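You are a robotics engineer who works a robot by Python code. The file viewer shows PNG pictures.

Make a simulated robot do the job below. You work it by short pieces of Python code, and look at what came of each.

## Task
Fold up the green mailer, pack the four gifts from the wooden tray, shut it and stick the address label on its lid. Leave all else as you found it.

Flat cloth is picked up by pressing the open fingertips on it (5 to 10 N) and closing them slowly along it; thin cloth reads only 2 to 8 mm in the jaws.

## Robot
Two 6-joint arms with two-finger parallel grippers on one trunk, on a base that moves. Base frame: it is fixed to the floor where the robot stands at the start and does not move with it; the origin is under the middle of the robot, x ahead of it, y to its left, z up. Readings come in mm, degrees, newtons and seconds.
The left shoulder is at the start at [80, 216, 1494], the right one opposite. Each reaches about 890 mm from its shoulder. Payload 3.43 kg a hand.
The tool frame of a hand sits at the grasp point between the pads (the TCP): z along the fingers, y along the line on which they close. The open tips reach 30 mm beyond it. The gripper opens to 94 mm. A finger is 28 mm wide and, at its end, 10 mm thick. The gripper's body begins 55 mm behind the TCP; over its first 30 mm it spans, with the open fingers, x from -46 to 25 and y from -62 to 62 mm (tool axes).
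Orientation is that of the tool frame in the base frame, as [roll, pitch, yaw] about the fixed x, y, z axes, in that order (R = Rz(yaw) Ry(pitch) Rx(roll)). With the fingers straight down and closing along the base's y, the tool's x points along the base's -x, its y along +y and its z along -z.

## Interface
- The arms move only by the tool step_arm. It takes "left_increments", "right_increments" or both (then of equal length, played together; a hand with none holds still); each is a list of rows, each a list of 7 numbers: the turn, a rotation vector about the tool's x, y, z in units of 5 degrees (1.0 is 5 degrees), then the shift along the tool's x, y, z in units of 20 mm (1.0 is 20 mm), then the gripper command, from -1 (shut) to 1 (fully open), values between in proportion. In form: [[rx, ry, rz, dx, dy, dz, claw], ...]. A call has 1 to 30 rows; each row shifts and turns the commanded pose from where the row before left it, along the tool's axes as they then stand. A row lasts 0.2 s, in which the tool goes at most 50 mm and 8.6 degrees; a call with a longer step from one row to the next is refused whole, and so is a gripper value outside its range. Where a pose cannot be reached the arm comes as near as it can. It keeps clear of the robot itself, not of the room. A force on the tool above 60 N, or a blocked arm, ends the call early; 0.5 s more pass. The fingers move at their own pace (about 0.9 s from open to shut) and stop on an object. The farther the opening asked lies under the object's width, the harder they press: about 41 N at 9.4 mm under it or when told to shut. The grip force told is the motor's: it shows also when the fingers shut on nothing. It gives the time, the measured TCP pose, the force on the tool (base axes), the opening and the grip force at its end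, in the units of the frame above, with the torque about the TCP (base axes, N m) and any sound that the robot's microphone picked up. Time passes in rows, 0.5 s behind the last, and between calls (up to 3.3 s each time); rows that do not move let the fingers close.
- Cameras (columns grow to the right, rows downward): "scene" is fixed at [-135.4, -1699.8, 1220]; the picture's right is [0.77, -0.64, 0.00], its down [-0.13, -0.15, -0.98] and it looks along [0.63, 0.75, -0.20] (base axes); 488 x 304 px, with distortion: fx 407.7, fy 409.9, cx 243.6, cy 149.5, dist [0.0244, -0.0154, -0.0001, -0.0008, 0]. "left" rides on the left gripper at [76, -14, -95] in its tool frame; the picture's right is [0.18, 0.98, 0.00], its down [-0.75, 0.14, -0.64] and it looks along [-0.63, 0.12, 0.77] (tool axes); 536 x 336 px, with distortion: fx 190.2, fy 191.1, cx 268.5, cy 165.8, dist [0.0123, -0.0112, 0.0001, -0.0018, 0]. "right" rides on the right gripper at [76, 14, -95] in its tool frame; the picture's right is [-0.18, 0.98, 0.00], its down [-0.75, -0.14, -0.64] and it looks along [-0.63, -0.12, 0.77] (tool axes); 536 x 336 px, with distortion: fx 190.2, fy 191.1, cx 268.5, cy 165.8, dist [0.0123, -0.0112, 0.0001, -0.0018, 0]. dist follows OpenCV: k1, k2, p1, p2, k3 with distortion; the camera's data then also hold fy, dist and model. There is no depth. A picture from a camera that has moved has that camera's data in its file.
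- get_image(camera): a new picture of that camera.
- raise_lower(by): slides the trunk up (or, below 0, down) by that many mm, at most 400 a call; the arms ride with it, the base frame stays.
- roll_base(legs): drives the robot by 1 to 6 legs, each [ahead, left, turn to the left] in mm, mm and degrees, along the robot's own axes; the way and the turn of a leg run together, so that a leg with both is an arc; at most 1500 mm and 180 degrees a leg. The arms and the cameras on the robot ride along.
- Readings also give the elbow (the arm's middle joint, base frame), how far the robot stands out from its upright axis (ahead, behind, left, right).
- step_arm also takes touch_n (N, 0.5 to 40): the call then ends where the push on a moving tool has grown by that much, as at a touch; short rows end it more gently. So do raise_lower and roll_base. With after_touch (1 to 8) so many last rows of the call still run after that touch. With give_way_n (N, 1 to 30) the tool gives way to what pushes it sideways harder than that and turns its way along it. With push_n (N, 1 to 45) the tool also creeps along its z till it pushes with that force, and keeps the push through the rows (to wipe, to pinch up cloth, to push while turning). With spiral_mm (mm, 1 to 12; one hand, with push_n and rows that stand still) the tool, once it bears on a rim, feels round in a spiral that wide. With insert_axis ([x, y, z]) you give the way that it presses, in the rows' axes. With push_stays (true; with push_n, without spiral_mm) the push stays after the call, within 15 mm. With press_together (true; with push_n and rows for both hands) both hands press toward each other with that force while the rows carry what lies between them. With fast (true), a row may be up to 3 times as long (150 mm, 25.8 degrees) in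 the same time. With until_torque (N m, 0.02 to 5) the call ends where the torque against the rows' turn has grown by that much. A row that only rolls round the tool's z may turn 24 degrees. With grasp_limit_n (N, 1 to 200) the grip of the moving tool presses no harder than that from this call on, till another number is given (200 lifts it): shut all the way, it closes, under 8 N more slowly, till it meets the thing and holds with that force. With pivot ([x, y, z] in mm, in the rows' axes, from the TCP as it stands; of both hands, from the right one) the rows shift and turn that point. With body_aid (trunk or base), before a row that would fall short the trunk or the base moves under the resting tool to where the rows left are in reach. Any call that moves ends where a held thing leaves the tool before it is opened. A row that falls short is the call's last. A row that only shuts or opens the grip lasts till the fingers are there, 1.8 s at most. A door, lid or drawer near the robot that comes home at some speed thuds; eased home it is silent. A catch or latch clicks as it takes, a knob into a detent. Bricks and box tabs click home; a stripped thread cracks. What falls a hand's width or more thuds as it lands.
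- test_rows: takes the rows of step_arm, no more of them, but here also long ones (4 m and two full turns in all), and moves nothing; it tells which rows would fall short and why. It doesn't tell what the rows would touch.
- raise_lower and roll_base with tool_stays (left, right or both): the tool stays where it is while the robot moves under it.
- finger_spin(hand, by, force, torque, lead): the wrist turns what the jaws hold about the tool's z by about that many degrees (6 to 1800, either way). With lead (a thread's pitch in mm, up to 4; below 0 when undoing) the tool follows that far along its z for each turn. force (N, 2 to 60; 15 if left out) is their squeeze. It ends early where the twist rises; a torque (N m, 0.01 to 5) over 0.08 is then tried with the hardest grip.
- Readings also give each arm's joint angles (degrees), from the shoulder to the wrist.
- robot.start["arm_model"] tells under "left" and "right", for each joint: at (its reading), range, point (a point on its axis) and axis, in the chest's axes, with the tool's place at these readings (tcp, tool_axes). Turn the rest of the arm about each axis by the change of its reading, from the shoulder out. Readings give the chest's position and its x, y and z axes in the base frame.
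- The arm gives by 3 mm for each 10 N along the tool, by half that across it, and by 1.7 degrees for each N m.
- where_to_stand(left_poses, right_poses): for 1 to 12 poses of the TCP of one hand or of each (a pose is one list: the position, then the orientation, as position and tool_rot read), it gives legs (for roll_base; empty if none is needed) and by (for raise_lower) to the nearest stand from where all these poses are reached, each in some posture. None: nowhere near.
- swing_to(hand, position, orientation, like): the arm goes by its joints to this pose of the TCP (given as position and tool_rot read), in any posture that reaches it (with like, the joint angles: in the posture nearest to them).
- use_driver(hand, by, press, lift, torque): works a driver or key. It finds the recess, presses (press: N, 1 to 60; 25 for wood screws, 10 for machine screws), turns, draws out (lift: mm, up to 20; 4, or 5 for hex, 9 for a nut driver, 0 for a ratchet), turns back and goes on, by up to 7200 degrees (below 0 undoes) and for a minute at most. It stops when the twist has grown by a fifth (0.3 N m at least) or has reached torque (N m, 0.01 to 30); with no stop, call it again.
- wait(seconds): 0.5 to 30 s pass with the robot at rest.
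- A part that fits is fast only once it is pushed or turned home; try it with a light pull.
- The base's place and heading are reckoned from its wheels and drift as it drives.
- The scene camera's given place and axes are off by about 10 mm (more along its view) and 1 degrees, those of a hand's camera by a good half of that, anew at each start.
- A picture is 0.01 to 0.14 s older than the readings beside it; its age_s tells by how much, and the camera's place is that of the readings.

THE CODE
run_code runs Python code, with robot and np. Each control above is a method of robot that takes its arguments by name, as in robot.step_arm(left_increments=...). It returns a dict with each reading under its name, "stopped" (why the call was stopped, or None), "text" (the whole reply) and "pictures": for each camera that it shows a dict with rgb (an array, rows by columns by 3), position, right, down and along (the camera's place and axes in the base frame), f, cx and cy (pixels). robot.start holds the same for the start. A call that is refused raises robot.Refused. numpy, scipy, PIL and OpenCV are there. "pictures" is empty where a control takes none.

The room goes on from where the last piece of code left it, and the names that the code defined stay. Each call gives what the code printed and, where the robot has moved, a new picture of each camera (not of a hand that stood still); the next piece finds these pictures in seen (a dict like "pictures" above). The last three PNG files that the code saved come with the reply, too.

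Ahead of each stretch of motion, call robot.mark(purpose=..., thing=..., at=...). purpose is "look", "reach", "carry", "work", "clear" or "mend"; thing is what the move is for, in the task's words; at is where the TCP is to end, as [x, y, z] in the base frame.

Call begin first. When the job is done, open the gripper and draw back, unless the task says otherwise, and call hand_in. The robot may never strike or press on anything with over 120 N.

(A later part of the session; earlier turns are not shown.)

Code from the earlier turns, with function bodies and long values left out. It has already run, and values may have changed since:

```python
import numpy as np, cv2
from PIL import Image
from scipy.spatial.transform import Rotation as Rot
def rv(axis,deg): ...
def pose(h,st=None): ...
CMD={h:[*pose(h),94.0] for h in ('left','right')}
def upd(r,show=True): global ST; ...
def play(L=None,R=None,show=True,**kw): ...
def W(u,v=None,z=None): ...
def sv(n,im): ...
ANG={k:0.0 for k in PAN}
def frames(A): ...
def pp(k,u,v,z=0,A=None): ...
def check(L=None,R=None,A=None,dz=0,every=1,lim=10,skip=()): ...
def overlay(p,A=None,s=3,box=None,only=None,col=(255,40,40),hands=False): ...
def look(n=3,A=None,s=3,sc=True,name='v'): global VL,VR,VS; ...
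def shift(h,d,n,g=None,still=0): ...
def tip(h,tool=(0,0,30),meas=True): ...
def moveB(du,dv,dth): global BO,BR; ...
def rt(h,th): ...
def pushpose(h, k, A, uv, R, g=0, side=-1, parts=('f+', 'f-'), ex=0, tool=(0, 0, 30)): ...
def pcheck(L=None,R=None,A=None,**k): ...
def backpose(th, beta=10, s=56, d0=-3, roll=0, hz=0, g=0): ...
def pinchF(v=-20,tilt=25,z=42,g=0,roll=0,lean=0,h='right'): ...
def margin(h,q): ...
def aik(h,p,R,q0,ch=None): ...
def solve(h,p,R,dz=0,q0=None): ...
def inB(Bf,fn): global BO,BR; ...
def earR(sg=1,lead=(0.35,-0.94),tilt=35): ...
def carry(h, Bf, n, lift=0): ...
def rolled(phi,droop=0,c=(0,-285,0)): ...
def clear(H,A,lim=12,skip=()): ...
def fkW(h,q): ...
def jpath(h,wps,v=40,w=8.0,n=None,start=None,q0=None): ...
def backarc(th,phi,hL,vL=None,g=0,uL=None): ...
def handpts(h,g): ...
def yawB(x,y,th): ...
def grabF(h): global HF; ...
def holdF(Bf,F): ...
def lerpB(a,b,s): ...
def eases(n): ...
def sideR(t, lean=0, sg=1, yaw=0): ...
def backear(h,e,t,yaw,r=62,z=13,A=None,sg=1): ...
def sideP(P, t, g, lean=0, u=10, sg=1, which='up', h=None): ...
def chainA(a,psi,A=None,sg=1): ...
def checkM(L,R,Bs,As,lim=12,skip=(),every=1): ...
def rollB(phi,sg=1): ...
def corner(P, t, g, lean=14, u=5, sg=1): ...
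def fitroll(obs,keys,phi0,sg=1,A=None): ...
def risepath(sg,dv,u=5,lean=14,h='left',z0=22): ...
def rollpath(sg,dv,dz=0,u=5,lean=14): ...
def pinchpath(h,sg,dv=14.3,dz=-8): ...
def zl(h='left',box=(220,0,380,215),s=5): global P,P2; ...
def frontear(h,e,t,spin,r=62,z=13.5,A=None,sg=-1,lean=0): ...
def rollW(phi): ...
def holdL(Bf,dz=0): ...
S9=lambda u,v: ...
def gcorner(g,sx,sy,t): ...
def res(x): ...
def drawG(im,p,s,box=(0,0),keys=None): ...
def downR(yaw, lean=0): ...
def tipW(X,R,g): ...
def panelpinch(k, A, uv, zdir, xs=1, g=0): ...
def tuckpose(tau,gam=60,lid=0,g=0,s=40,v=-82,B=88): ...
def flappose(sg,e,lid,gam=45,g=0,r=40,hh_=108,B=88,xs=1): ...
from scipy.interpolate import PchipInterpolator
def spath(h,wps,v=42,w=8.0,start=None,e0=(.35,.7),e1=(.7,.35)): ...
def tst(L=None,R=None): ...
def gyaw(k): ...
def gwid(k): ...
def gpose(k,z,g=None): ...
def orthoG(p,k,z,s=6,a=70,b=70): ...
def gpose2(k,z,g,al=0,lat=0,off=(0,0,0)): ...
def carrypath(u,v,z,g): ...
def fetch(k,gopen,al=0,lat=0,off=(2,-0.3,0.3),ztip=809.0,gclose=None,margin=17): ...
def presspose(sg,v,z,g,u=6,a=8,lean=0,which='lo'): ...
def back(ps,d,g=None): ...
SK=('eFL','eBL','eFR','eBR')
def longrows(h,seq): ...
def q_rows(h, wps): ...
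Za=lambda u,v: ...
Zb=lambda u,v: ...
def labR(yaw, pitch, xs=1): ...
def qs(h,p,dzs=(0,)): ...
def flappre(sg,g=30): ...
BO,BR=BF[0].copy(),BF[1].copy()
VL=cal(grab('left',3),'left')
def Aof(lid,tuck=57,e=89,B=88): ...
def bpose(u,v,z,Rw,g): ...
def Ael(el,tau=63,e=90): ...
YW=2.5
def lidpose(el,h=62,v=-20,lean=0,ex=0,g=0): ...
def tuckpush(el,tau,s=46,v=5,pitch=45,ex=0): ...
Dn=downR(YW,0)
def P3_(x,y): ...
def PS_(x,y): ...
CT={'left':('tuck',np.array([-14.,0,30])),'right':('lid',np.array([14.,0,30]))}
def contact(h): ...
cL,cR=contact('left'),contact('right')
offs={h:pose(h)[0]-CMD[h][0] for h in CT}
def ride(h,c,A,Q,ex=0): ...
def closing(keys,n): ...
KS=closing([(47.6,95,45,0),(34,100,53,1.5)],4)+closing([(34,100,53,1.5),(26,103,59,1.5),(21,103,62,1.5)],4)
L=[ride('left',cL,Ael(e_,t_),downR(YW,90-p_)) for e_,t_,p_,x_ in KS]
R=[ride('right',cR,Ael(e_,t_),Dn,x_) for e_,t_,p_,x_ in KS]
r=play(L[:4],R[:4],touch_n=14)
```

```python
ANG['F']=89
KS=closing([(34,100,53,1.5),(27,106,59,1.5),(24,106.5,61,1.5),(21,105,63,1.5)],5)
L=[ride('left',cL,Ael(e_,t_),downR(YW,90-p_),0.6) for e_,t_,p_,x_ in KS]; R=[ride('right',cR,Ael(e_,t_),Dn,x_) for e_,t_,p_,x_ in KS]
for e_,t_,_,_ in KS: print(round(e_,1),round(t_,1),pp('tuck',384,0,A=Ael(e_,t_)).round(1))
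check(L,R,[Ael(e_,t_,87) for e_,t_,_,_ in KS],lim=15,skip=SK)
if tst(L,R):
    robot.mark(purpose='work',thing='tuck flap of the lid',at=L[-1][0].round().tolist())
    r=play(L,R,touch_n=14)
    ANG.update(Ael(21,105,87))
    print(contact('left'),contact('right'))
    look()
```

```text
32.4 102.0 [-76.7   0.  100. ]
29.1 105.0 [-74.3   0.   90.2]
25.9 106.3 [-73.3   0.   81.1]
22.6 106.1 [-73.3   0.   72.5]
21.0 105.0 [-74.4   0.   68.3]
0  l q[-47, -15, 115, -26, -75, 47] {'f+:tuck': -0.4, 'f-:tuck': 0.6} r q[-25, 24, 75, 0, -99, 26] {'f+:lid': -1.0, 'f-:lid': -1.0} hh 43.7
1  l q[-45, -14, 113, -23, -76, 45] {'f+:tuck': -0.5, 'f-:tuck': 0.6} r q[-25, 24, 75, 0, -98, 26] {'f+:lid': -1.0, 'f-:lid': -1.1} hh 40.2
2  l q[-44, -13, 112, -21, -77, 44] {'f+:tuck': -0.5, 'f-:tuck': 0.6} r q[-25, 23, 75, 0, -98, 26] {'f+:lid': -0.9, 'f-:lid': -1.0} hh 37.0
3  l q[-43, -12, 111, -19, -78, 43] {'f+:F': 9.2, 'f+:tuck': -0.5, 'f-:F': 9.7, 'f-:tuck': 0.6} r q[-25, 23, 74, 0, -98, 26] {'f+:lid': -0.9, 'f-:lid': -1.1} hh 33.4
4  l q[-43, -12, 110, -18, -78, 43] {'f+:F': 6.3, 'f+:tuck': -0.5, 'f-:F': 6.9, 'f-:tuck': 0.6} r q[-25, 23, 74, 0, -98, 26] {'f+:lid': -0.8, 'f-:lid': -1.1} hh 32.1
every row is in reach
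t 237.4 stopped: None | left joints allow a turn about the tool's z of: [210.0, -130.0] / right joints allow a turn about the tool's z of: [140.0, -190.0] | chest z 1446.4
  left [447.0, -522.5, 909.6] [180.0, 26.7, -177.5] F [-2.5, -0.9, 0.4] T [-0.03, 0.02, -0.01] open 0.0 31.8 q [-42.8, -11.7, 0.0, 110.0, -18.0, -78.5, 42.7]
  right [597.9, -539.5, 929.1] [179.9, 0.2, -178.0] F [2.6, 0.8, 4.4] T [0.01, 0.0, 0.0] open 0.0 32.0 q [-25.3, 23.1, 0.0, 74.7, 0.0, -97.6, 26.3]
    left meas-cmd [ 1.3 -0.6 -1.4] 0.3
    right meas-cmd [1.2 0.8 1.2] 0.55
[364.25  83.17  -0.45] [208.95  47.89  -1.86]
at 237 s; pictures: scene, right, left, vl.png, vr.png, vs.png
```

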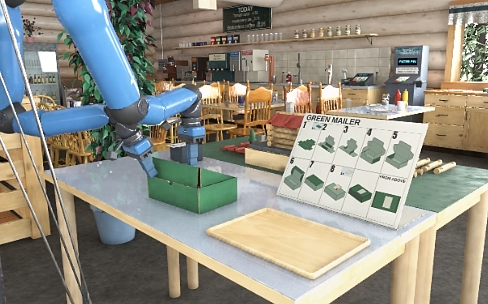

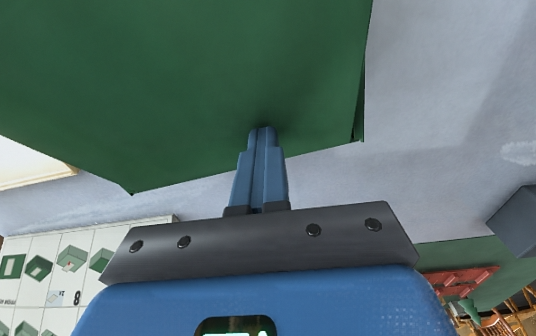

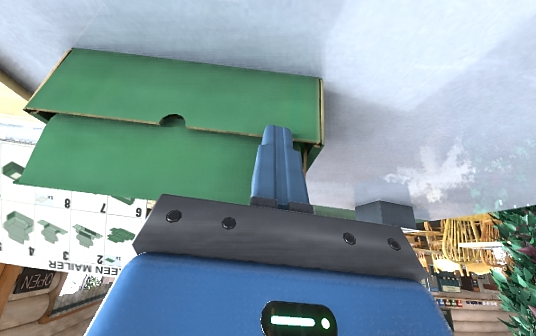

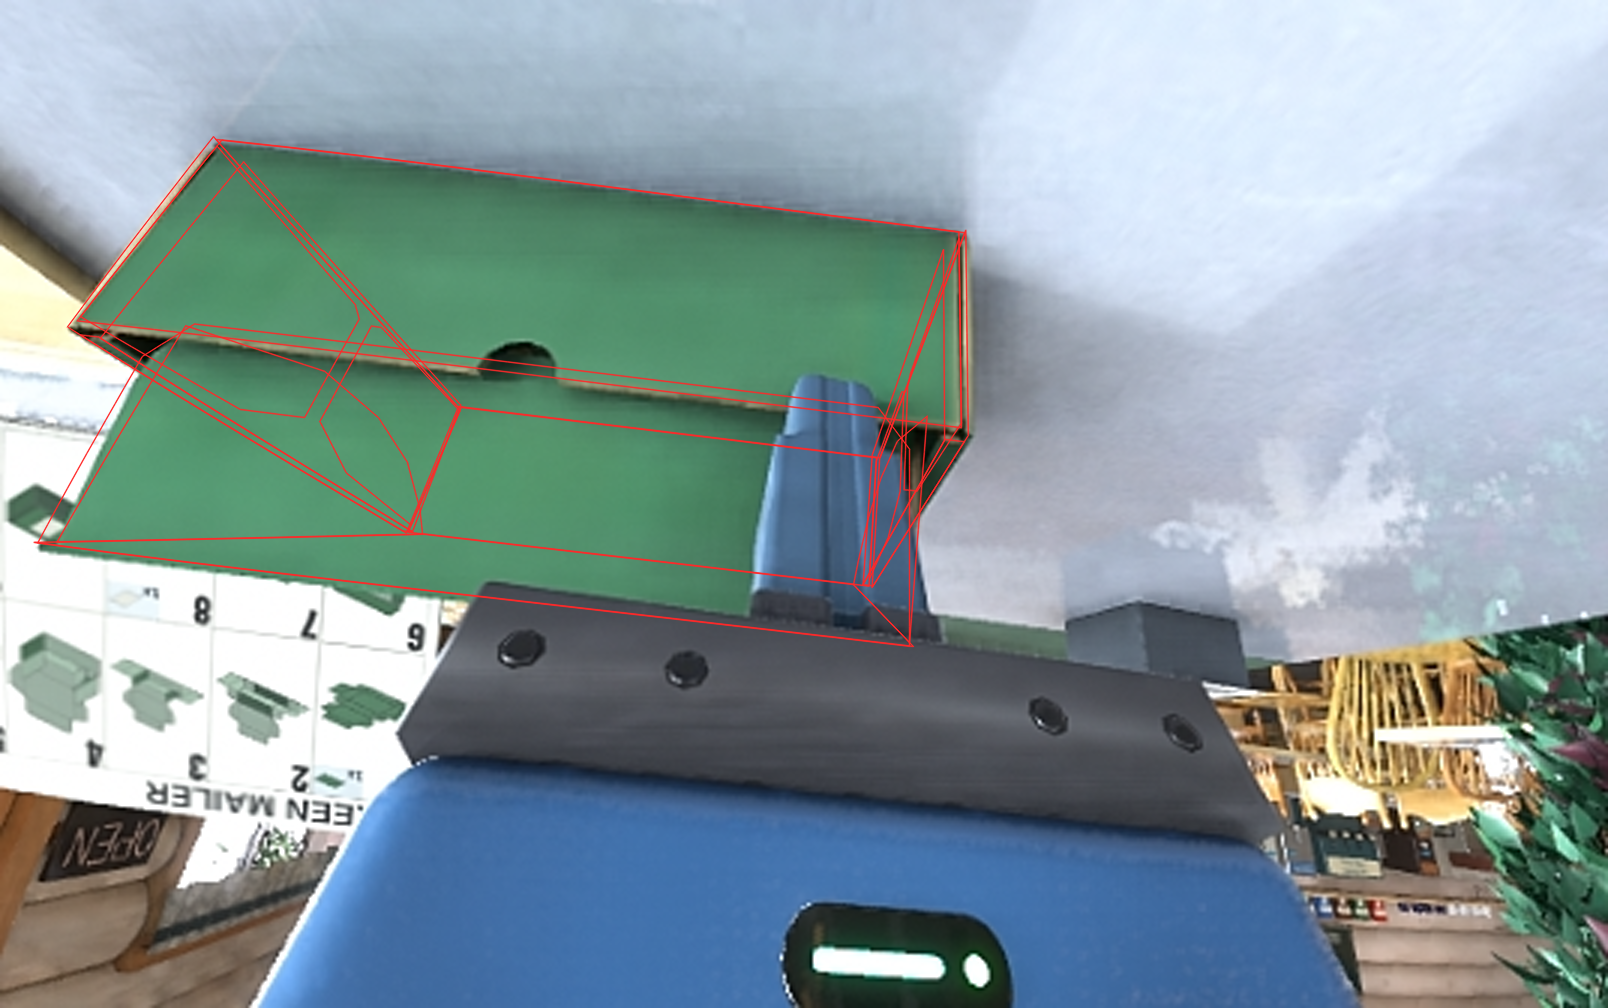

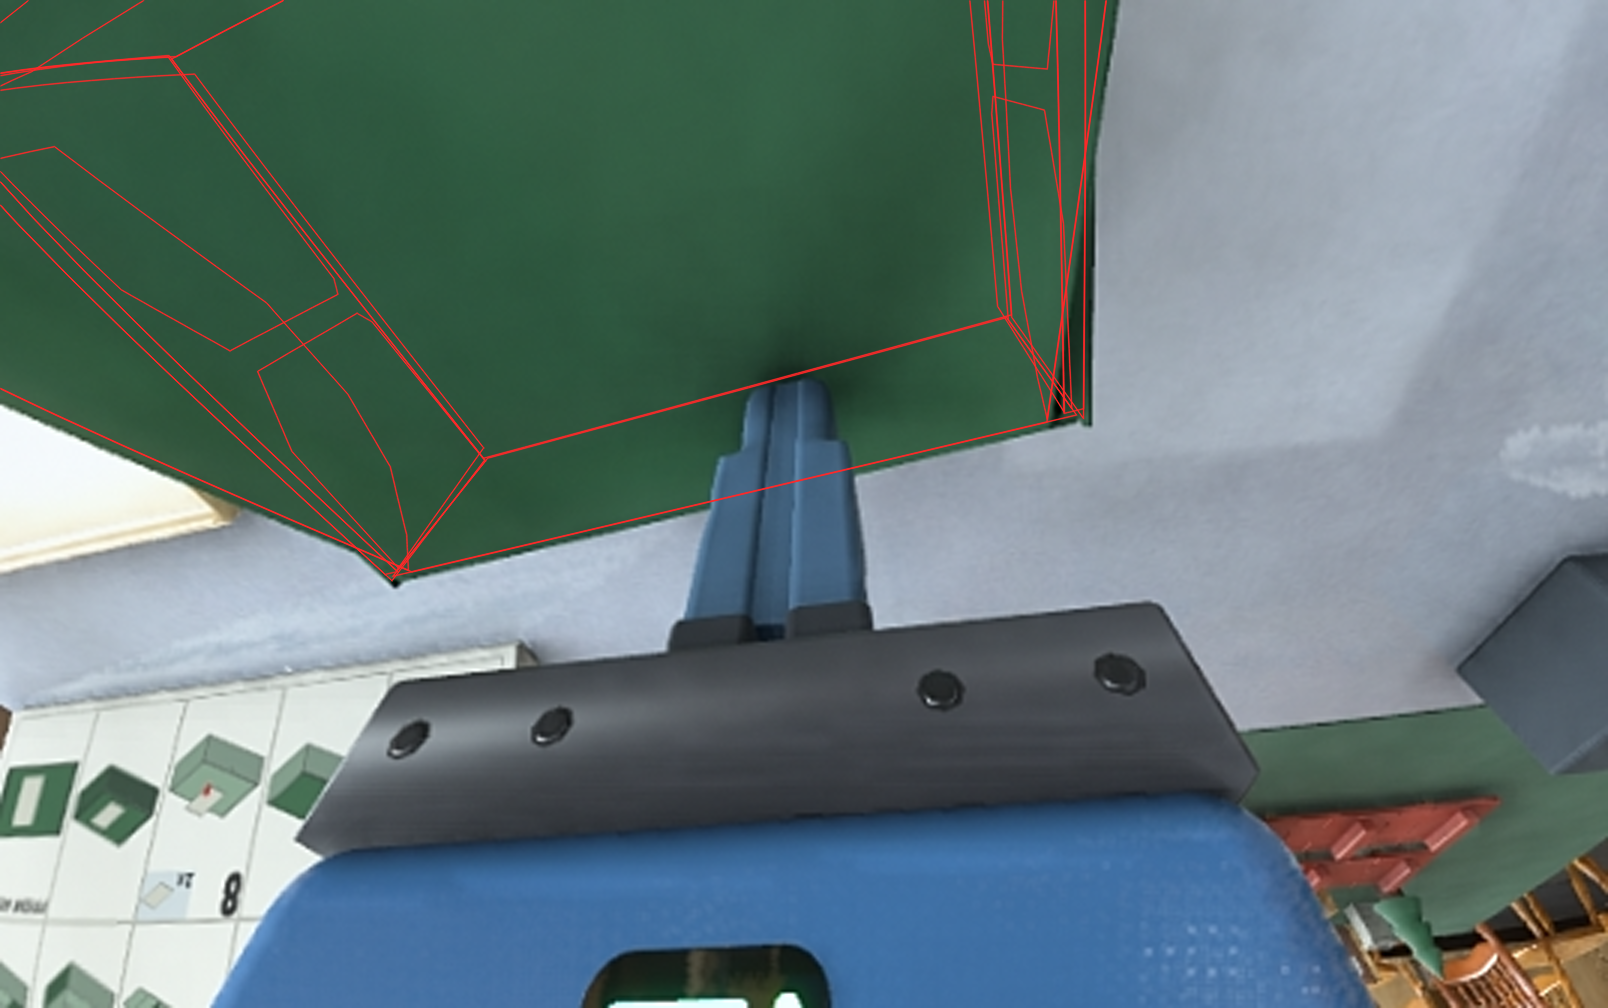

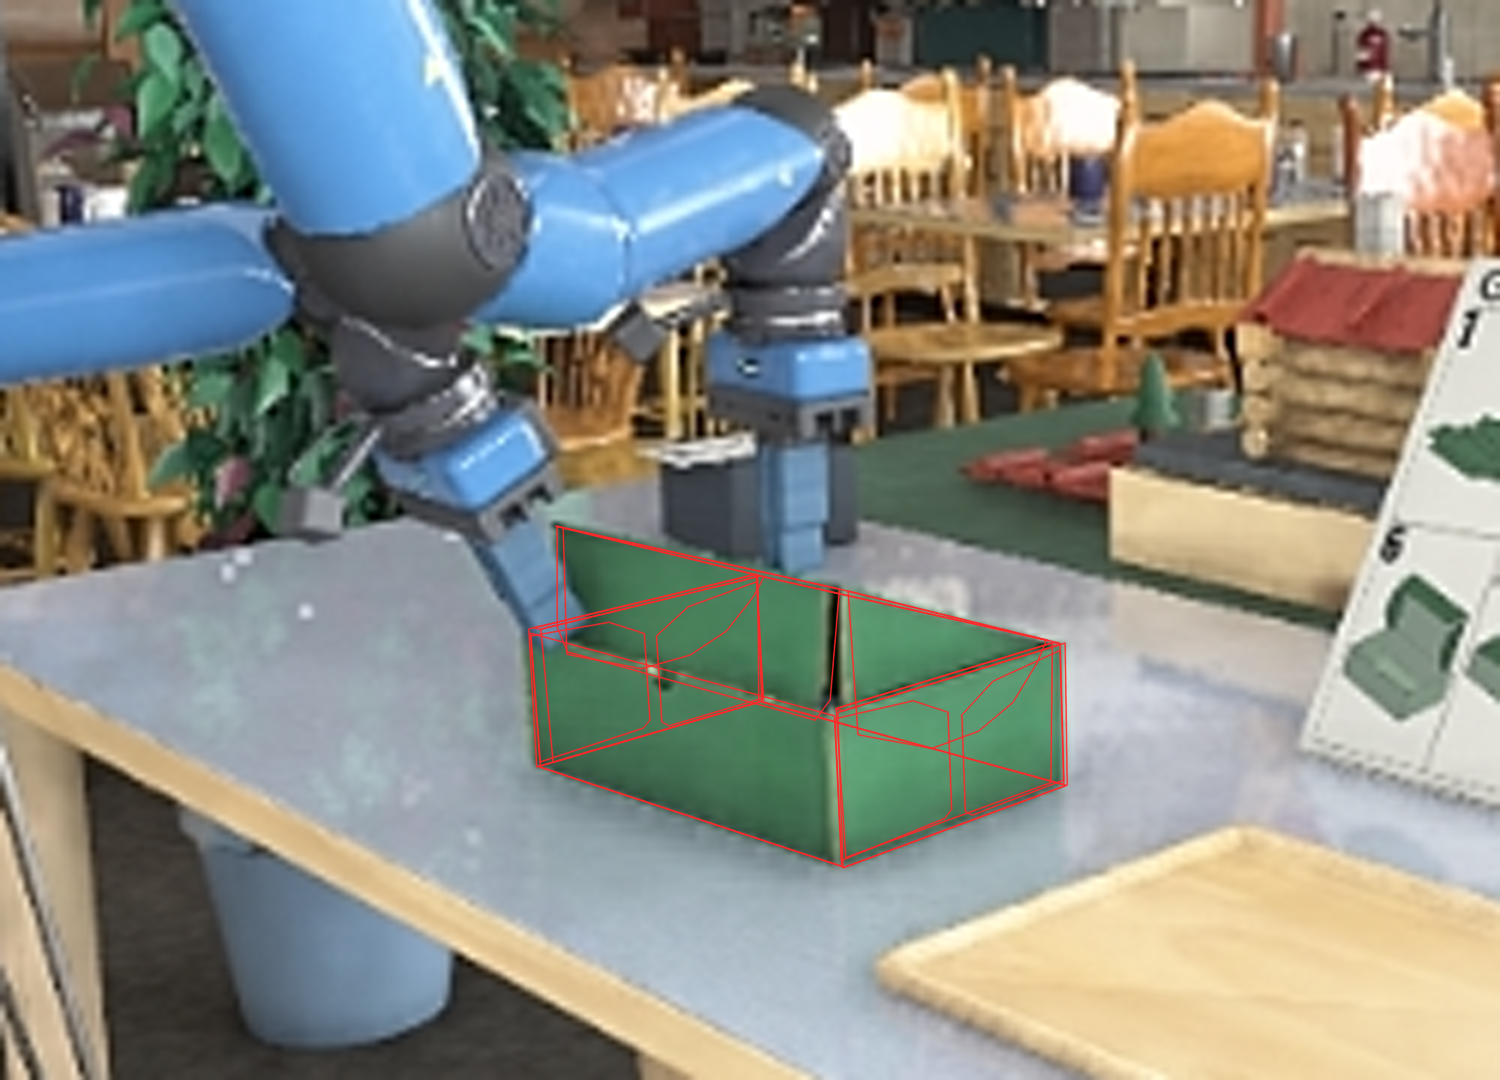

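```python
moveB(1.0,0,0)
LC=np.array([820.5,-79.0,875.8]); LY=-2.0   # label centre and heading
def labelF(c,yaw,tilt=0): return (np.array(c,float),rv((0,0,1),yaw)@rv((0,1,0),tilt))
def gripL(F,gam,depth=20,lat=0,g=0,xs=1):
    # tip point in label axes; fingers along heading gam
    R=F[1]@labR(gam,0,xs); return tipW(F[0]+F[1]@np.array([-56.5+depth,lat,0]),R,g)
BY=np.degrees(np.arctan2(BR[1,0],BR[0,0]))
def placeF(tilt,gap=0.3):
    Rl=rv((0,0,1),BY)@rv((0,1,0),tilt); far=W(56.5+1.5,0,79.6+gap); return (far-Rl@np.array([56.5,0,0]),Rl)
F0=labelF(LC,LY)
for gam in (0,-15,-25,-35):
    print('gam',gam)
    print('  pick ',qs('left',gripL(F0,gam),(-120,-160,-200,-240)))
    print('  place',qs('left',gripL(placeF(12),gam),(0,-120,-160,-200,-240)))
```

```text
gam 0
  pick  [31, 31, 35, -61, 42, -37]           [31, 26, 52, -74, 38, -20]           [31, 24, 63, -86, 36, -6]            [31, 23, 71, -96, 36, 7]            
  place [-64, 0, 71, -84, -67, 15]           [-64, -4, 99, -76, -71, -9]          [-64, -4, 106, -73, -73, -16]        [-64, -3, 112, -71, -75, -23]        [-64, -2, 118, -70, -77, -30]       
gam -15
  pick  [35, 44, 12, 111, -62, 142]!20       [35, 40, 26, 105, -59, 153]          [35, 34, 46, -83, 56, -12]           [35, 32, 57, -89, 56, -1]           
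  place [-58, -8, 80, -91, -47, 17]          [-58, -13, 106, -72, -50, -12]       [-58, -13, 113, -66, -53, -20]       [-58, -12, 120, -61, -56, -28]       [-58, -10, 126, -57, -60, -36]      
gam -25
  pick  [37, 46, 12, 102, -71, 147]!48       [37, 49, 12, 101, -70, 149]!24       [37, 51, 12, 100, -70, 152]!2        [37, 42, 40, 94, -68, 171]          
  place [-51, -12, 83, -101, -31, 25]        [-51, -17, 109, -66, -34, -16]       [-51, -17, 116, -57, -37, -27]       [-51, -16, 123, -50, -41, -37]       [-51, -14, 129, -44, -47, -45]      
gam -35
  pick  [39, 48, 12, 96, -80, 150]!80        [39, 50, 12, 95, -80, 152]!57        [39, 53, 12, 95, -80, 155]!35        [39, 56, 12, 94, -80, 158]!16       
  place [-42, -14, 83, -131, -16, 51]        [-42, -19, 110, -48, -16, -35]       [-42, -19, 117, -34, -21, -49]       [-42, -19, 124, -26, -28, -58]       [-42, -17, 130, -21, -35, -64]
at 237 s; pictures: none, as the robot has not moved
```

```python
def up_(ps,dz): return (ps[0]+[0,0,-dz],ps[1],ps[2])
awayR=(CMD['right'][0]+[0,-250,150],Dn,0)
for gam,dz in ((0,-130),(0,-160),(-8,-160),(-15,-190)):
    Pp=up_(gripL(placeF(12),gam),dz); Pk=up_(gripL(F0,gam),dz)
    a=(CMD['left'][0]+[-10,120,100],CMD['left'][1],0)
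    mid=(np.array([590,-300,1130.]),Pk[1],0)
    Lt=[a,mid,back(Pk,70),Pk,back(up_(Pk,-30),110),(Pp[0]+[0,150,40],Pp[1],0),Pp,back(Pp,35)]
    print(gam,dz,end=' '); tst(Lt,[awayR]*len(Lt))
```

```text
0 -130 left hand would fall short: row 3, 4, 5, 6, 7, 8 (row 3: joint 6 at its end (1 is at the shoulder); short by 125.0 mm and 0.0 degrees; no clear posture reaches the last pose from here; it does with the base 0.0 mm ahead and -100.0 to the left; with body_aid the robot looks for a place from which the rows are in reach)
right hand would fall short: row 1, 2, 3, 4, 5, 6, 7, 8 (row 1: joint 5 at its end (1 is at the shoulder); short by 132.0 mm and 0.0 degrees; no clear posture reaches the last pose from here; it does with the base -141.0 mm ahead and 141.0 to the left; it does with the tool turned by [1.0, -15.0, 0.0] degrees about the base axes; with body_aid the robot looks for a place from which the rows are in reach)
0 -160 left hand would fall short: row 3, 4, 5, 7, 8 (row 3: joint 6 at its end (1 is at the shoulder); short by 84.0 mm and 0.0 degrees; no clear posture reaches the last pose from here; it does with the base 0.0 mm ahead and -100.0 to the left; with body_aid the robot looks for a place from which the rows are in reach)
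right hand would fall short: row 1, 2, 3, 4, 5, 6, 7, 8 (row 1: joint 5 at its end (1 is at the shoulder); short by 132.0 mm and 0.0 degrees; no clear posture reaches the last pose from here; it does with the base -141.0 mm ahead and 141.0 to the left; it does with the tool turned by [1.0, -15.0, 0.0] degrees about the base axes; with body_aid the robot looks for a place from which the rows are in reach)
-8 -160 left hand would fall short: row 3, 4, 5, 7, 8 (row 3: joint 6 at its end (1 is at the shoulder); short by 104.0 mm and 1.0 degrees; no clear posture reaches the last pose from here; it does with the base 0.0 mm ahead and -100.0 to the left; with body_aid the robot looks for a place from which the rows are in reach)
right hand would fall short: row 1, 2, 3, 4, 5, 6, 7, 8 (row 1: joint 5 at its end (1 is at the shoulder); short by 132.0 mm and 0.0 degrees; no clear posture reaches the last pose from here; it does with the base -141.0 mm ahead and 141.0 to the left; it does with the tool turned by [1.0, -15.0, 0.0] degrees about the base axes; with body_aid the robot looks for a place from which the rows are in reach)
-15 -190 left hand would fall short: row 3, 4, 5, 8 (row 3: joint 6 at its end (1 is at the shoulder); short by 93.0 mm and 1.0 degrees; no clear posture reaches the last pose from here; it does with the base 0.0 mm ahead and -100.0 to the left; with body_aid the robot looks for a place from which the rows are in reach)
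right hand would fall short: row 1, 2, 3, 4, 5, 6, 7, 8 (row 1: joint 5 at its end (1 is at the shoulder); short by 132.0 mm and 0.0 degrees; no clear posture reaches the last pose from here; it does with the base -141.0 mm ahead and 141.0 to the left; it does with the tool turned by [1.0, -15.0, 0.0] degrees about the base axes; with body_aid the robot looks for a place from which the rows are in reach)
at 237 s; pictures: scene
```

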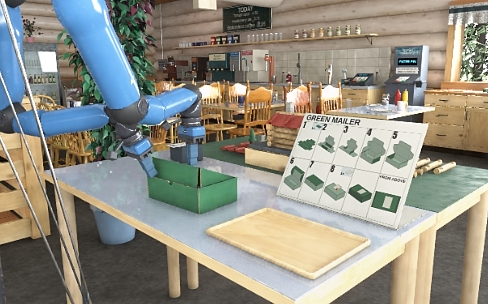

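```python
def p6(ps): return [*map(float,ps[0]),*map(float,Rot.from_matrix(ps[1]).as_euler('xyz',degrees=True))]
for xs in (1,-1):
  for gam in (0,-10,-20,-30):
    Pp=gripL(placeF(12),gam,xs=xs); Pk=gripL(F0,gam,xs=xs)
    pr=tipW(W(35,-10,85),downR(BY+40,20),0)
    r=robot.where_to_stand(left_poses=[p6(Pk),p6(back(Pk,50)),p6(Pp),p6(back(Pp,30))],right_poses=[p6(pr)])
    print(xs,gam,r['text'].replace('\n',' | ')[:200])
```

```text
1 0 legs: [[0.0, 75.0, 0.0], [0.0, 0.0, -30.0]] | by: -200.0
1 -10 legs: [[0.0, 75.0, 0.0], [0.0, 0.0, -30.0]] | by: -200.0
1 -20 legs: [[0.0, 75.0, 0.0], [0.0, 0.0, -30.0]] | by: -200.0
1 -30 legs: [[0.0, 150.0, 0.0], [0.0, 0.0, -30.0]] | by: -200.0
-1 0 legs: [[0.0, 0.0, -30.0]] | by: -200.0
-1 -10 legs: [[0.0, 75.0, 0.0], [0.0, 0.0, -30.0]] | by: -200.0
-1 -20 legs: [[0.0, 75.0, 0.0], [0.0, 0.0, -30.0]] | by: -200.0
-1 -30 legs: [[0.0, 75.0, 0.0], [0.0, 0.0, -30.0]] | by: -200.0
at 237 s; pictures: scene
```

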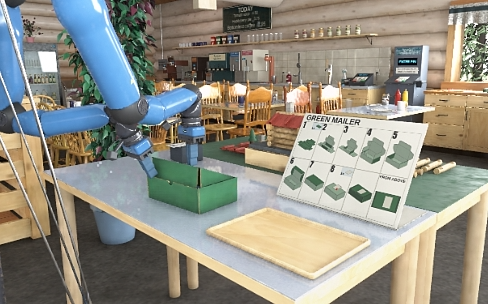

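```python
def wts(Ls,Rs=None):
    a=dict(left_poses=[p6(x) for x in Ls])
    if Rs: a['right_poses']=[p6(x) for x in Rs]
    r=robot.where_to_stand(**a); return (r.get('legs'),r.get('by'))
for gam in (0,-15,-22,-28):
    for dz in (0,-160,-220):
        Pp=up_(gripL(placeF(12),gam),dz)
        print(gam,dz,qs('left',Pp),wts([Pp,back(Pp,25)]))
```

```text
0 0 [-64, 0, 71, -84, -67, 15]           ([[0.0, -75.0, 0.0]], -100.0)
0 -160 [-64, -4, 106, -73, -73, -16]        ([[0.0, -75.0, 0.0]], 0.0)
0 -220 [-64, -3, 115, -70, -76, -27]        ([[0.0, 0.0, -15.0]], 0.0)
-15 0 [-58, -8, 80, -91, -47, 17]          ([], -100.0)
-15 -160 [-58, -13, 113, -66, -53, -20]       ([[0.0, -75.0, 0.0]], 0.0)
-15 -220 [-58, -11, 123, -59, -58, -32]       ([[0.0, -75.0, 0.0]], 0.0)
-22 0 [-53, -11, 82, -97, -36, 22]         ([], -100.0)
-22 -160 [-53, -16, 116, -61, -42, -24]       ([[0.0, -75.0, 0.0]], 0.0)
-22 -220 [-53, -14, 125, -51, -48, -37]       ([], -100.0)
-28 0 [-48, -13, 83, -106, -26, 29]        ([], -100.0)
-28 -160 [-48, -18, 117, -53, -32, -31]       ([[0.0, -75.0, 0.0]], 0.0)
-28 -220 [-48, -16, 127, -41, -40, -45]       ([], -100.0)
at 237 s; pictures: scene
```

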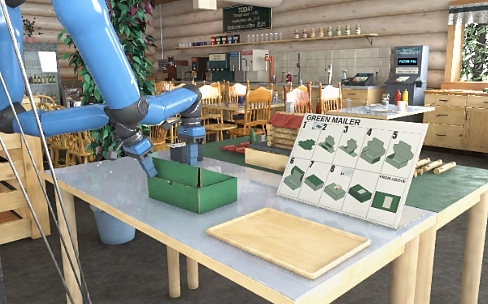

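```python
def thin(seq,n):
    idx=np.unique(np.round(np.linspace(0,len(seq)-1,n)).astype(int)); return [seq[i] for i in idx]
awayR=(CMD['right'][0]+[0,-300,20],Dn,0)
def trial(gam,dz,dxy=(0,0)):
    Pp=up_(gripL(placeF(12),gam),dz); Pp=(Pp[0]+[*dxy,0],Pp[1],0)
    a=(CMD['left'][0]+[-10,60,30],CMD['left'][1],0)
    b=(Pp[0]+[0,220,10],Pp[1],0)
    Lt=[a]+thin(jpath('left',[b],start=a),10)+[(Pp[0]+[0,y,0],Pp[1],0) for y in (150,110,80,60,40,20,0)]+[back(Pp,28)]
    print(gam,dz,dxy,len(Lt),end=' '); return tst(Lt,[awayR]*len(Lt))
for gam,dz in ((0,-140),(-12,-180),(-20,-210)): trial(gam,dz)
```

```text
0 -140 (0, 0) 19 left hand would fall short: row 17, 18, 19 (row 17: the arm would meet the robot's body; short by 12.0 mm and 0.0 degrees; no clear posture reaches the last pose from here; it does with the base 0.0 mm ahead and -100.0 to the left; with body_aid the robot looks for a place from which the rows are in reach)
-12 -180 (0, 0) 19 left hand would fall short: row 19 (row 19: the arm would meet the robot's body; short by 7.0 mm and 0.0 degrees; no clear posture reaches the last pose from here; it does with the base 0.0 mm ahead and -100.0 to the left; with body_aid the robot looks for a place from which the rows are in reach)
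-20 -210 (0, 0) 19 every row is in reach
at 237 s; pictures: scene
```

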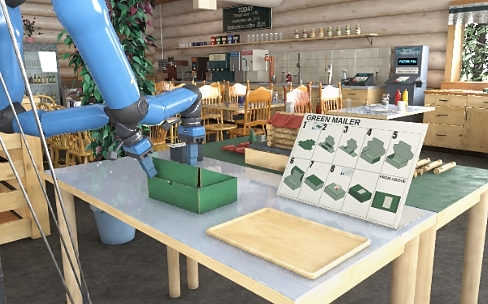

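```python
p,Q,g=CMD['left']
w1=(p+BR@np.array([-13,0,1.]),Q,0); w2=(p+BR@np.array([-36,18,14.]),Q,0); w3=(p+BR@np.array([-48,75,42.]),downR(YW-5,35),0)
L=[(p+BR@np.array([-4,0,-1.]),Q,0),w1]+spath('left',[w2,w3],v=22,start=w1,e0=(.8,))
n=len(L)
els=21-(21-3)*eases(n); 
R=[ride('right',cR,Ael(e_),Dn,min(3.2,2.2+0.5*i)) for i,e_ in enumerate(els)]
check(L,R,[Ael(e_,95,87) for e_ in els],lim=12,skip=SK)
if tst(L,R):
    robot.mark(purpose='work',thing='lid of the mailer',at=R[-1][0].round().tolist())
    r=play(L,R)
    ANG.update(Ael(3,92,87)); print(contact('right'))
    look()
```

```text
0  l q[-44, -12, 110, -18, -78, 44] {'f+:F': 7.7, 'f+:tuck': -1.0, 'f-:F': 8.3, 'f-:tuck': -1.1} r q[-25, 23, 74, 0, -97, 26] {'f+:lid': -1.1, 'f-:lid': -1.1} hh 33.7
1  l q[-45, -13, 112, -19, -79, 45] {'f+:tuck': 7.2, 'f-:tuck': 8.3} r q[-25, 23, 74, 0, -97, 26] {'f+:lid': -1.1, 'f-:lid': -0.9} hh 36.5
2  l q[-46, -16, 114, -19, -80, 46] {} r q[-25, 23, 73, 0, -96, 26] {'f+:lid': -1.1, 'f-:lid': -1.0} hh 47.6
3  l q[-47, -19, 118, -20, -80, 46] {} r q[-25, 23, 73, 0, -96, 26] {'f+:lid': -1.0, 'f-:lid': -1.1} hh 61.2
4  l q[-46, -23, 122, -21, -77, 44] {} r q[-25, 23, 73, 0, -96, 26] {'f+:lid': -1.1, 'f-:lid': -1.0} hh 75.2
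5  l q[-45, -27, 125, -21, -74, 42] {} r q[-25, 23, 72, 0, -95, 26] {'f+:lid': -1.1, 'f-:lid': -1.1} hh 91.0
6  l q[-43, -29, 127, -21, -71, 40] {} r q[-25, 23, 72, 0, -95, 26] {'f+:lid': -1.1, 'f-:lid': -1.1} hh 102.9
7  l q[-41, -30, 128, -21, -69, 38] {} r q[-25, 23, 72, 0, -95, 26] {'f+:lid': -1.1, 'f-:lid': -1.1} hh 108.7
every row is in reach
t 240.1 stopped: None | left joints allow a turn about the tool's z of: [210.0, -130.0] / right joints allow a turn about the tool's z of: [140.0, -190.0] | chest z 1446.4
  left [388.6, -456.8, 952.7] [179.8, 34.7, 177.6] F [-1.0, 0.9, 0.0] T [0.01, 0.02, 0.0] open 0.0 31.6 q [-41.4, -29.9, 0.0, 127.9, -20.9, -70.1, 38.2]
  right [593.9, -541.9, 912.2] [-179.9, -0.4, -177.8] F [-2.5, -1.3, 5.9] T [-0.04, 0.17, 0.03] open 0.0 31.9 q [-25.4, 22.9, 0.0, 72.0, 0.1, -95.3, 26.3]
    left meas-cmd [ 1.8 -1.7 -0.3] 0.4
    right meas-cmd [-0.5 -1.3  1.1] 0.51
[210.72  46.01  -0.03]
at 240 s; pictures: scene, right, left, vl.png, vr.png, vs.png
```

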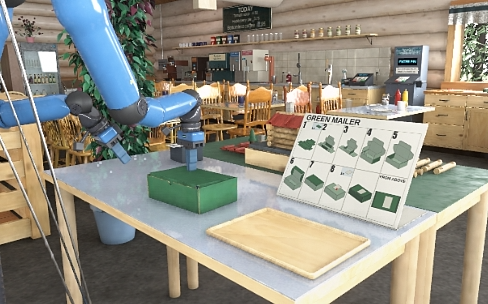

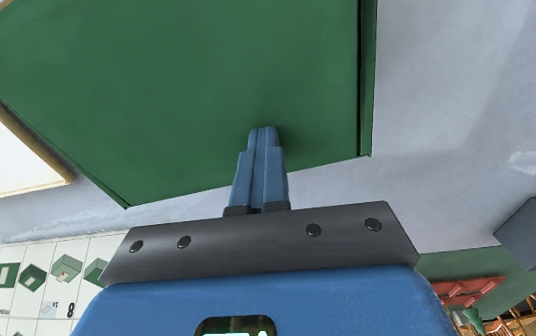

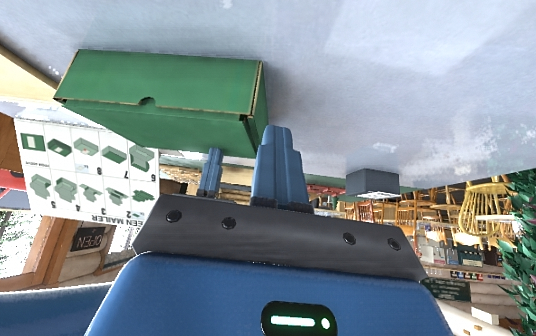

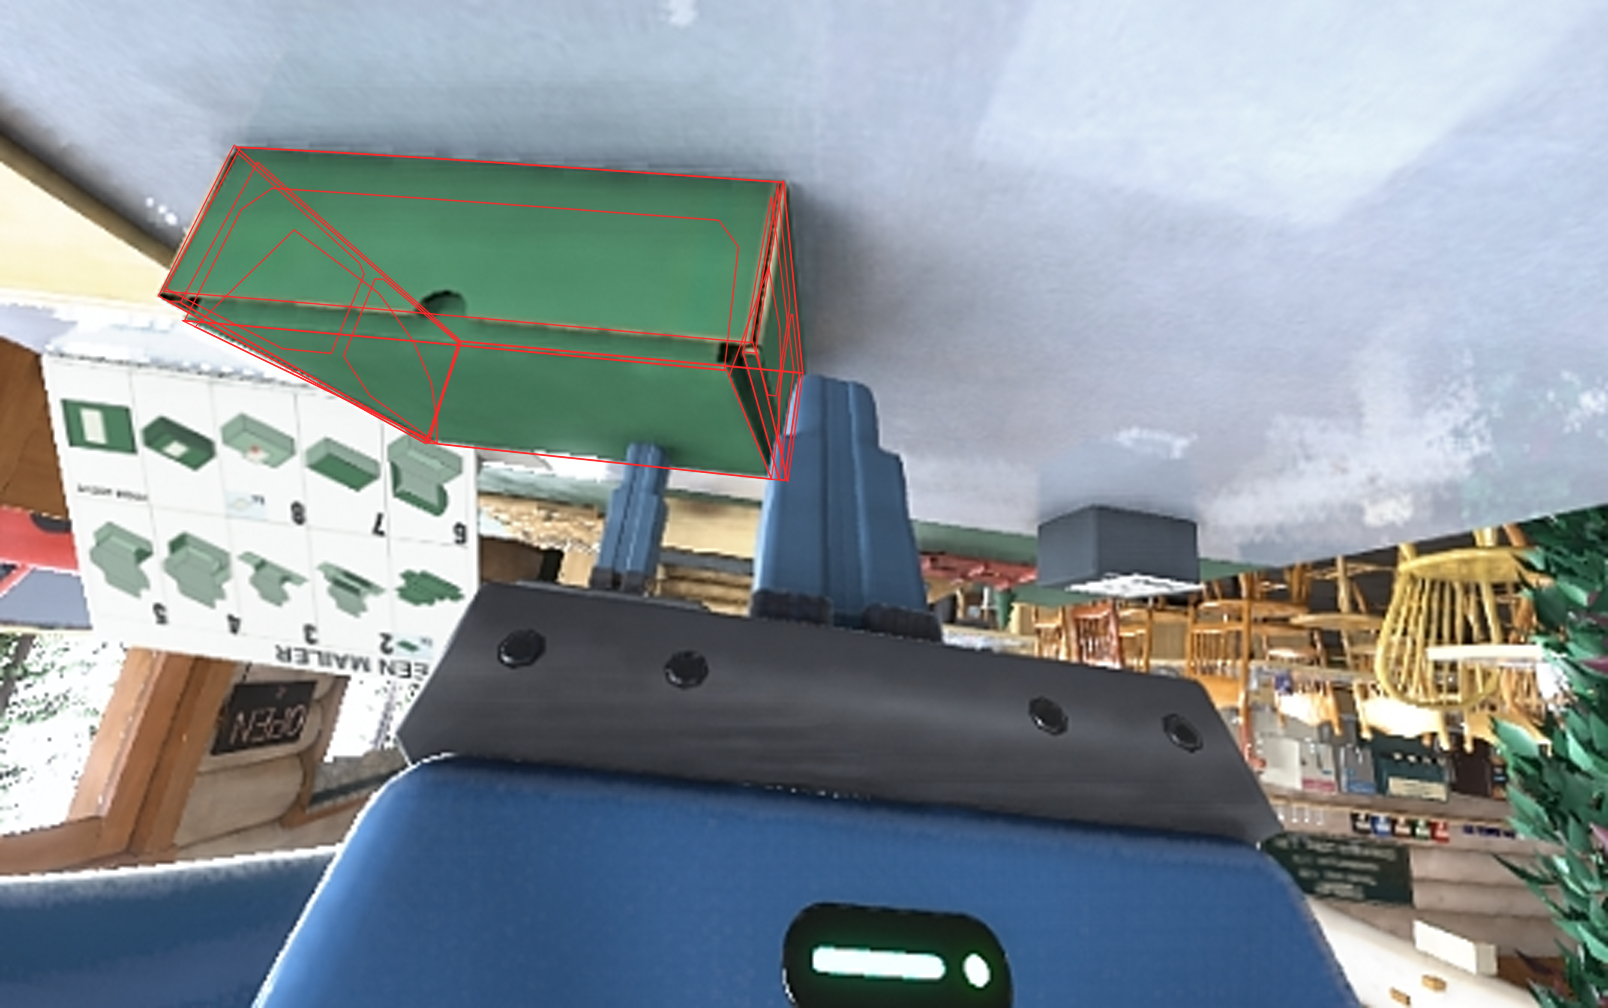

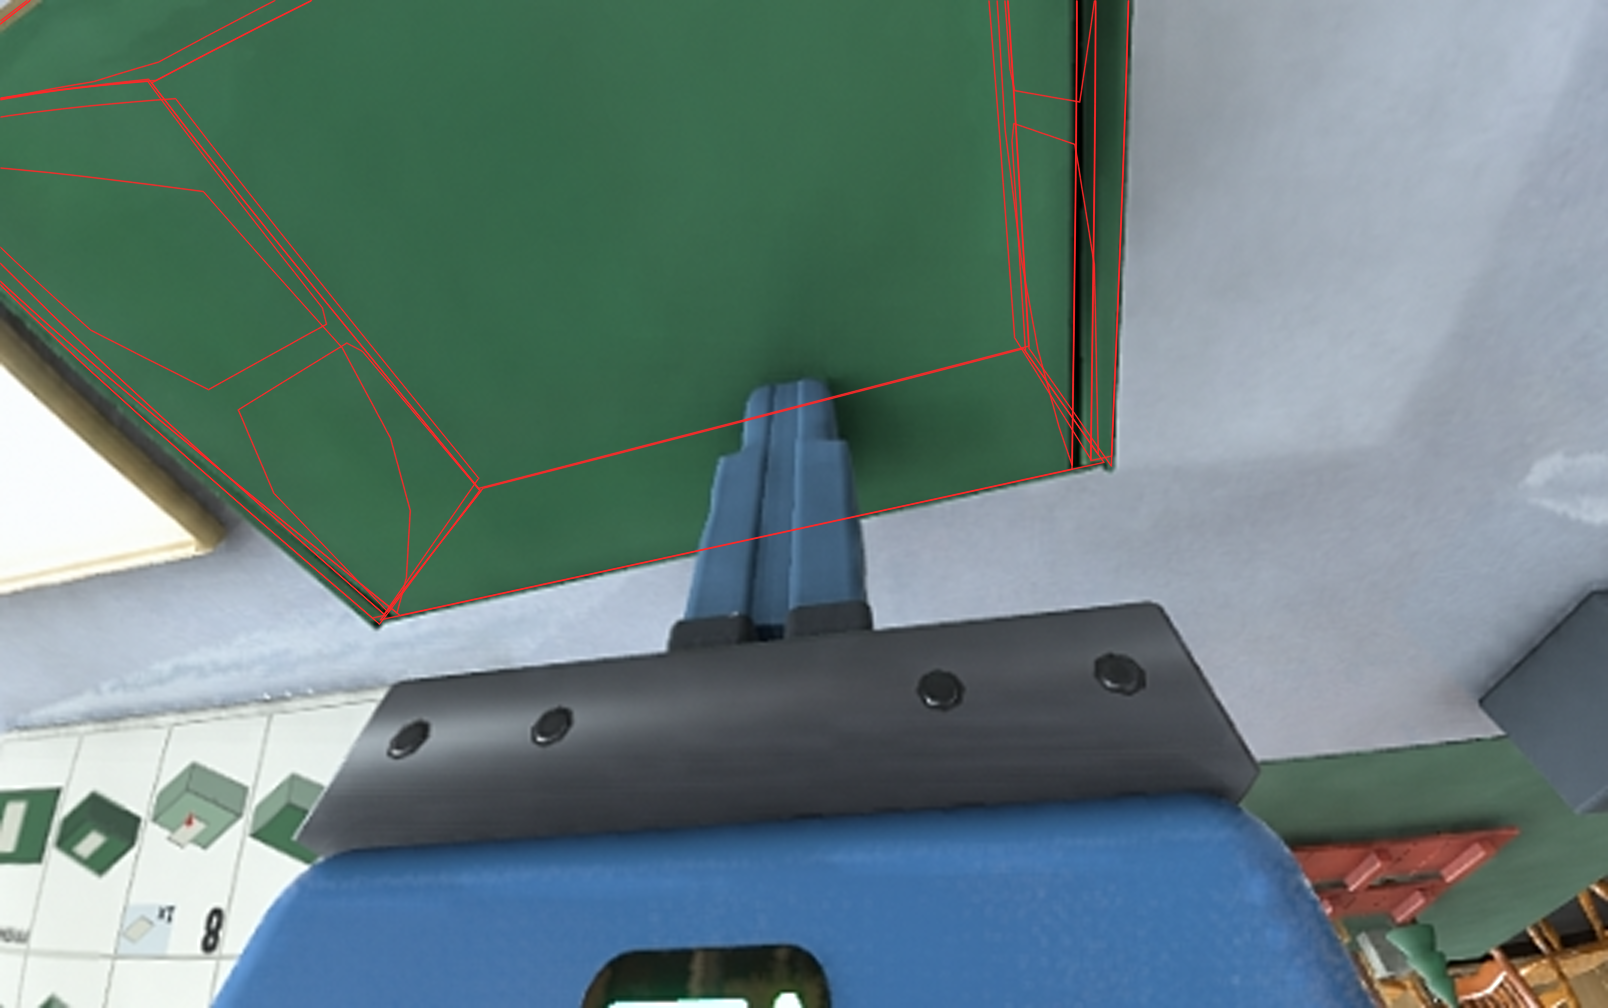

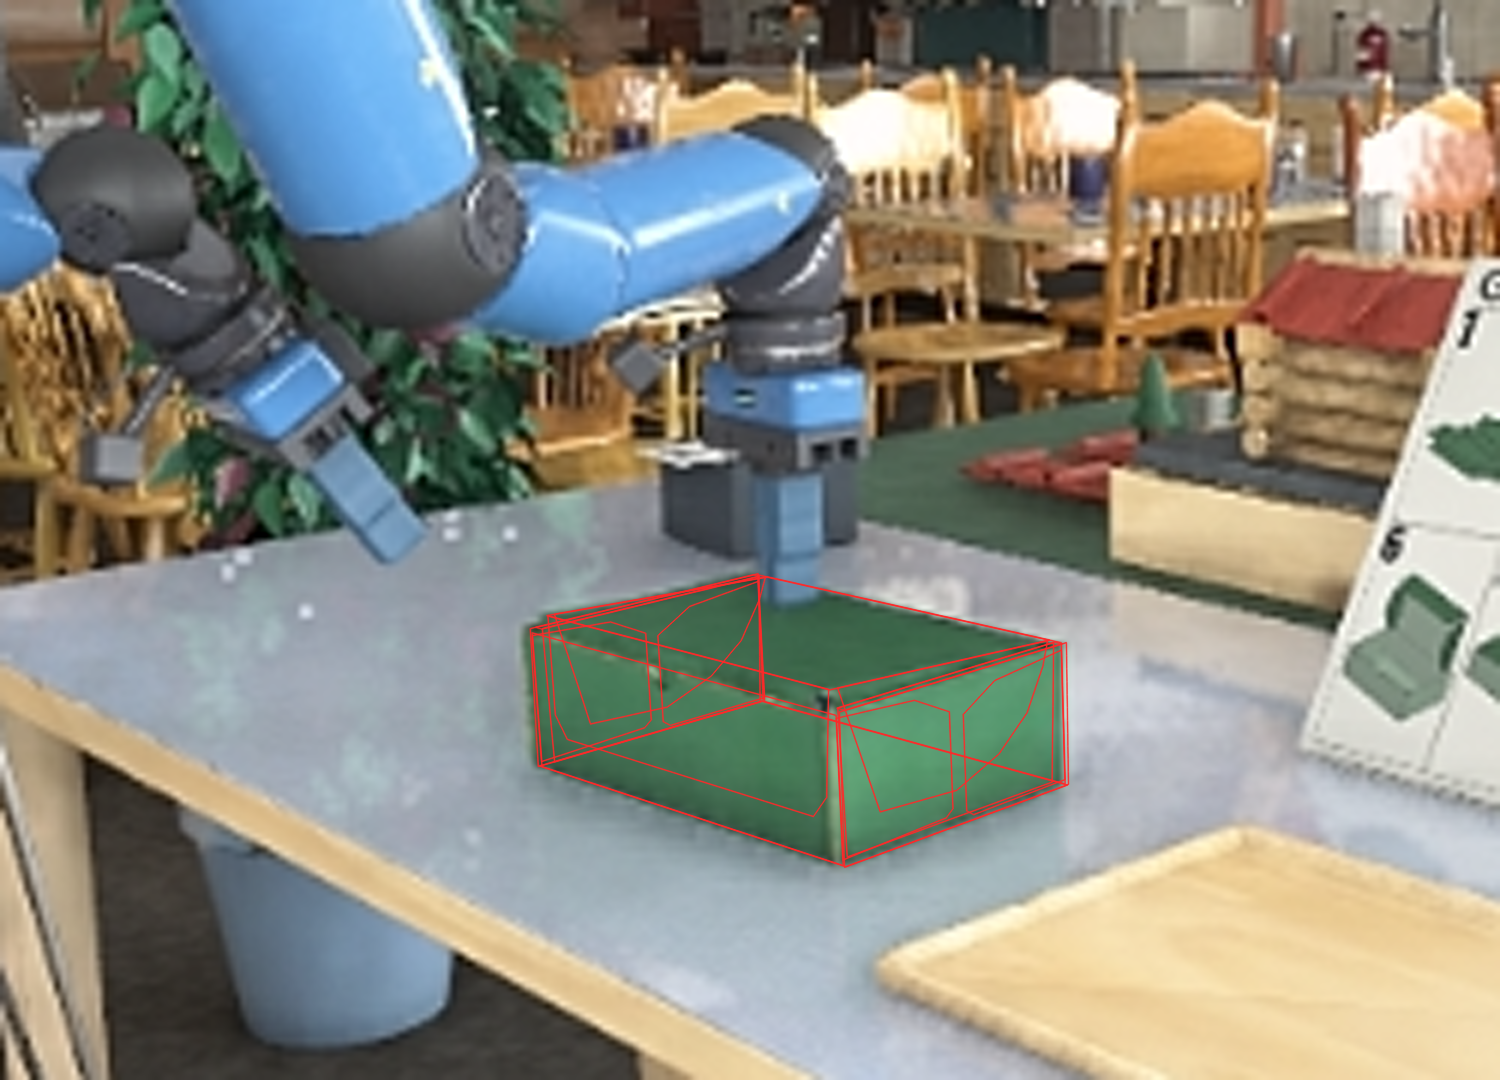

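```python
robot.mark(purpose='work',thing='lid of the mailer',at=(CMD['right'][0]+[0,0,-4]).round().tolist())
r=play(None,shift('right',(0,0,-4),2,still=2))
print(r['right_mean force'] if 'right_mean force' in r else '',tip('right',(14,0,30)),tip('right',(-14,0,30)))
ANG.update(Ael(0,92,87))
look(sc=False)
sv('vl',overlay(VL,None,7,(40,30,280,180)))
Image.fromarray(np.uint8(VL['rgb'])).crop((40,30,280,180)).resize((1680,1050),Image.BICUBIC).save('vs.png')
```

```text
t 240.9 stopped: None | right joints allow a turn about the tool's z of: [140.0, -190.0] | chest z 1446.4
  left [388.3, -457.1, 952.7] [179.7, 34.8, 177.5] F [-0.2, 0.0, -0.2] T [-0.02, 0.02, -0.02] open 0.0 31.6 q [-41.4, -29.9, 0.0, 127.9, -20.9, -70.1, 38.2]
  right [592.9, -540.4, 910.6] [-179.9, 0.0, -177.7] F [-2.2, -3.6, 11.1] T [-0.11, -0.03, -0.01] open 0.0 31.7 q [-25.5, 22.7, 0.0, 71.8, -0.1, -94.6, 26.5]
    right meas-cmd [-1.5  0.2  3.5] 0.22
[-1.61, -2.55, 9.7] [27.93 47.6  79.5 ] [55.75 44.44 79.5 ]
at 241 s; pictures: scene, vr.png, vl.png, vs.png
```

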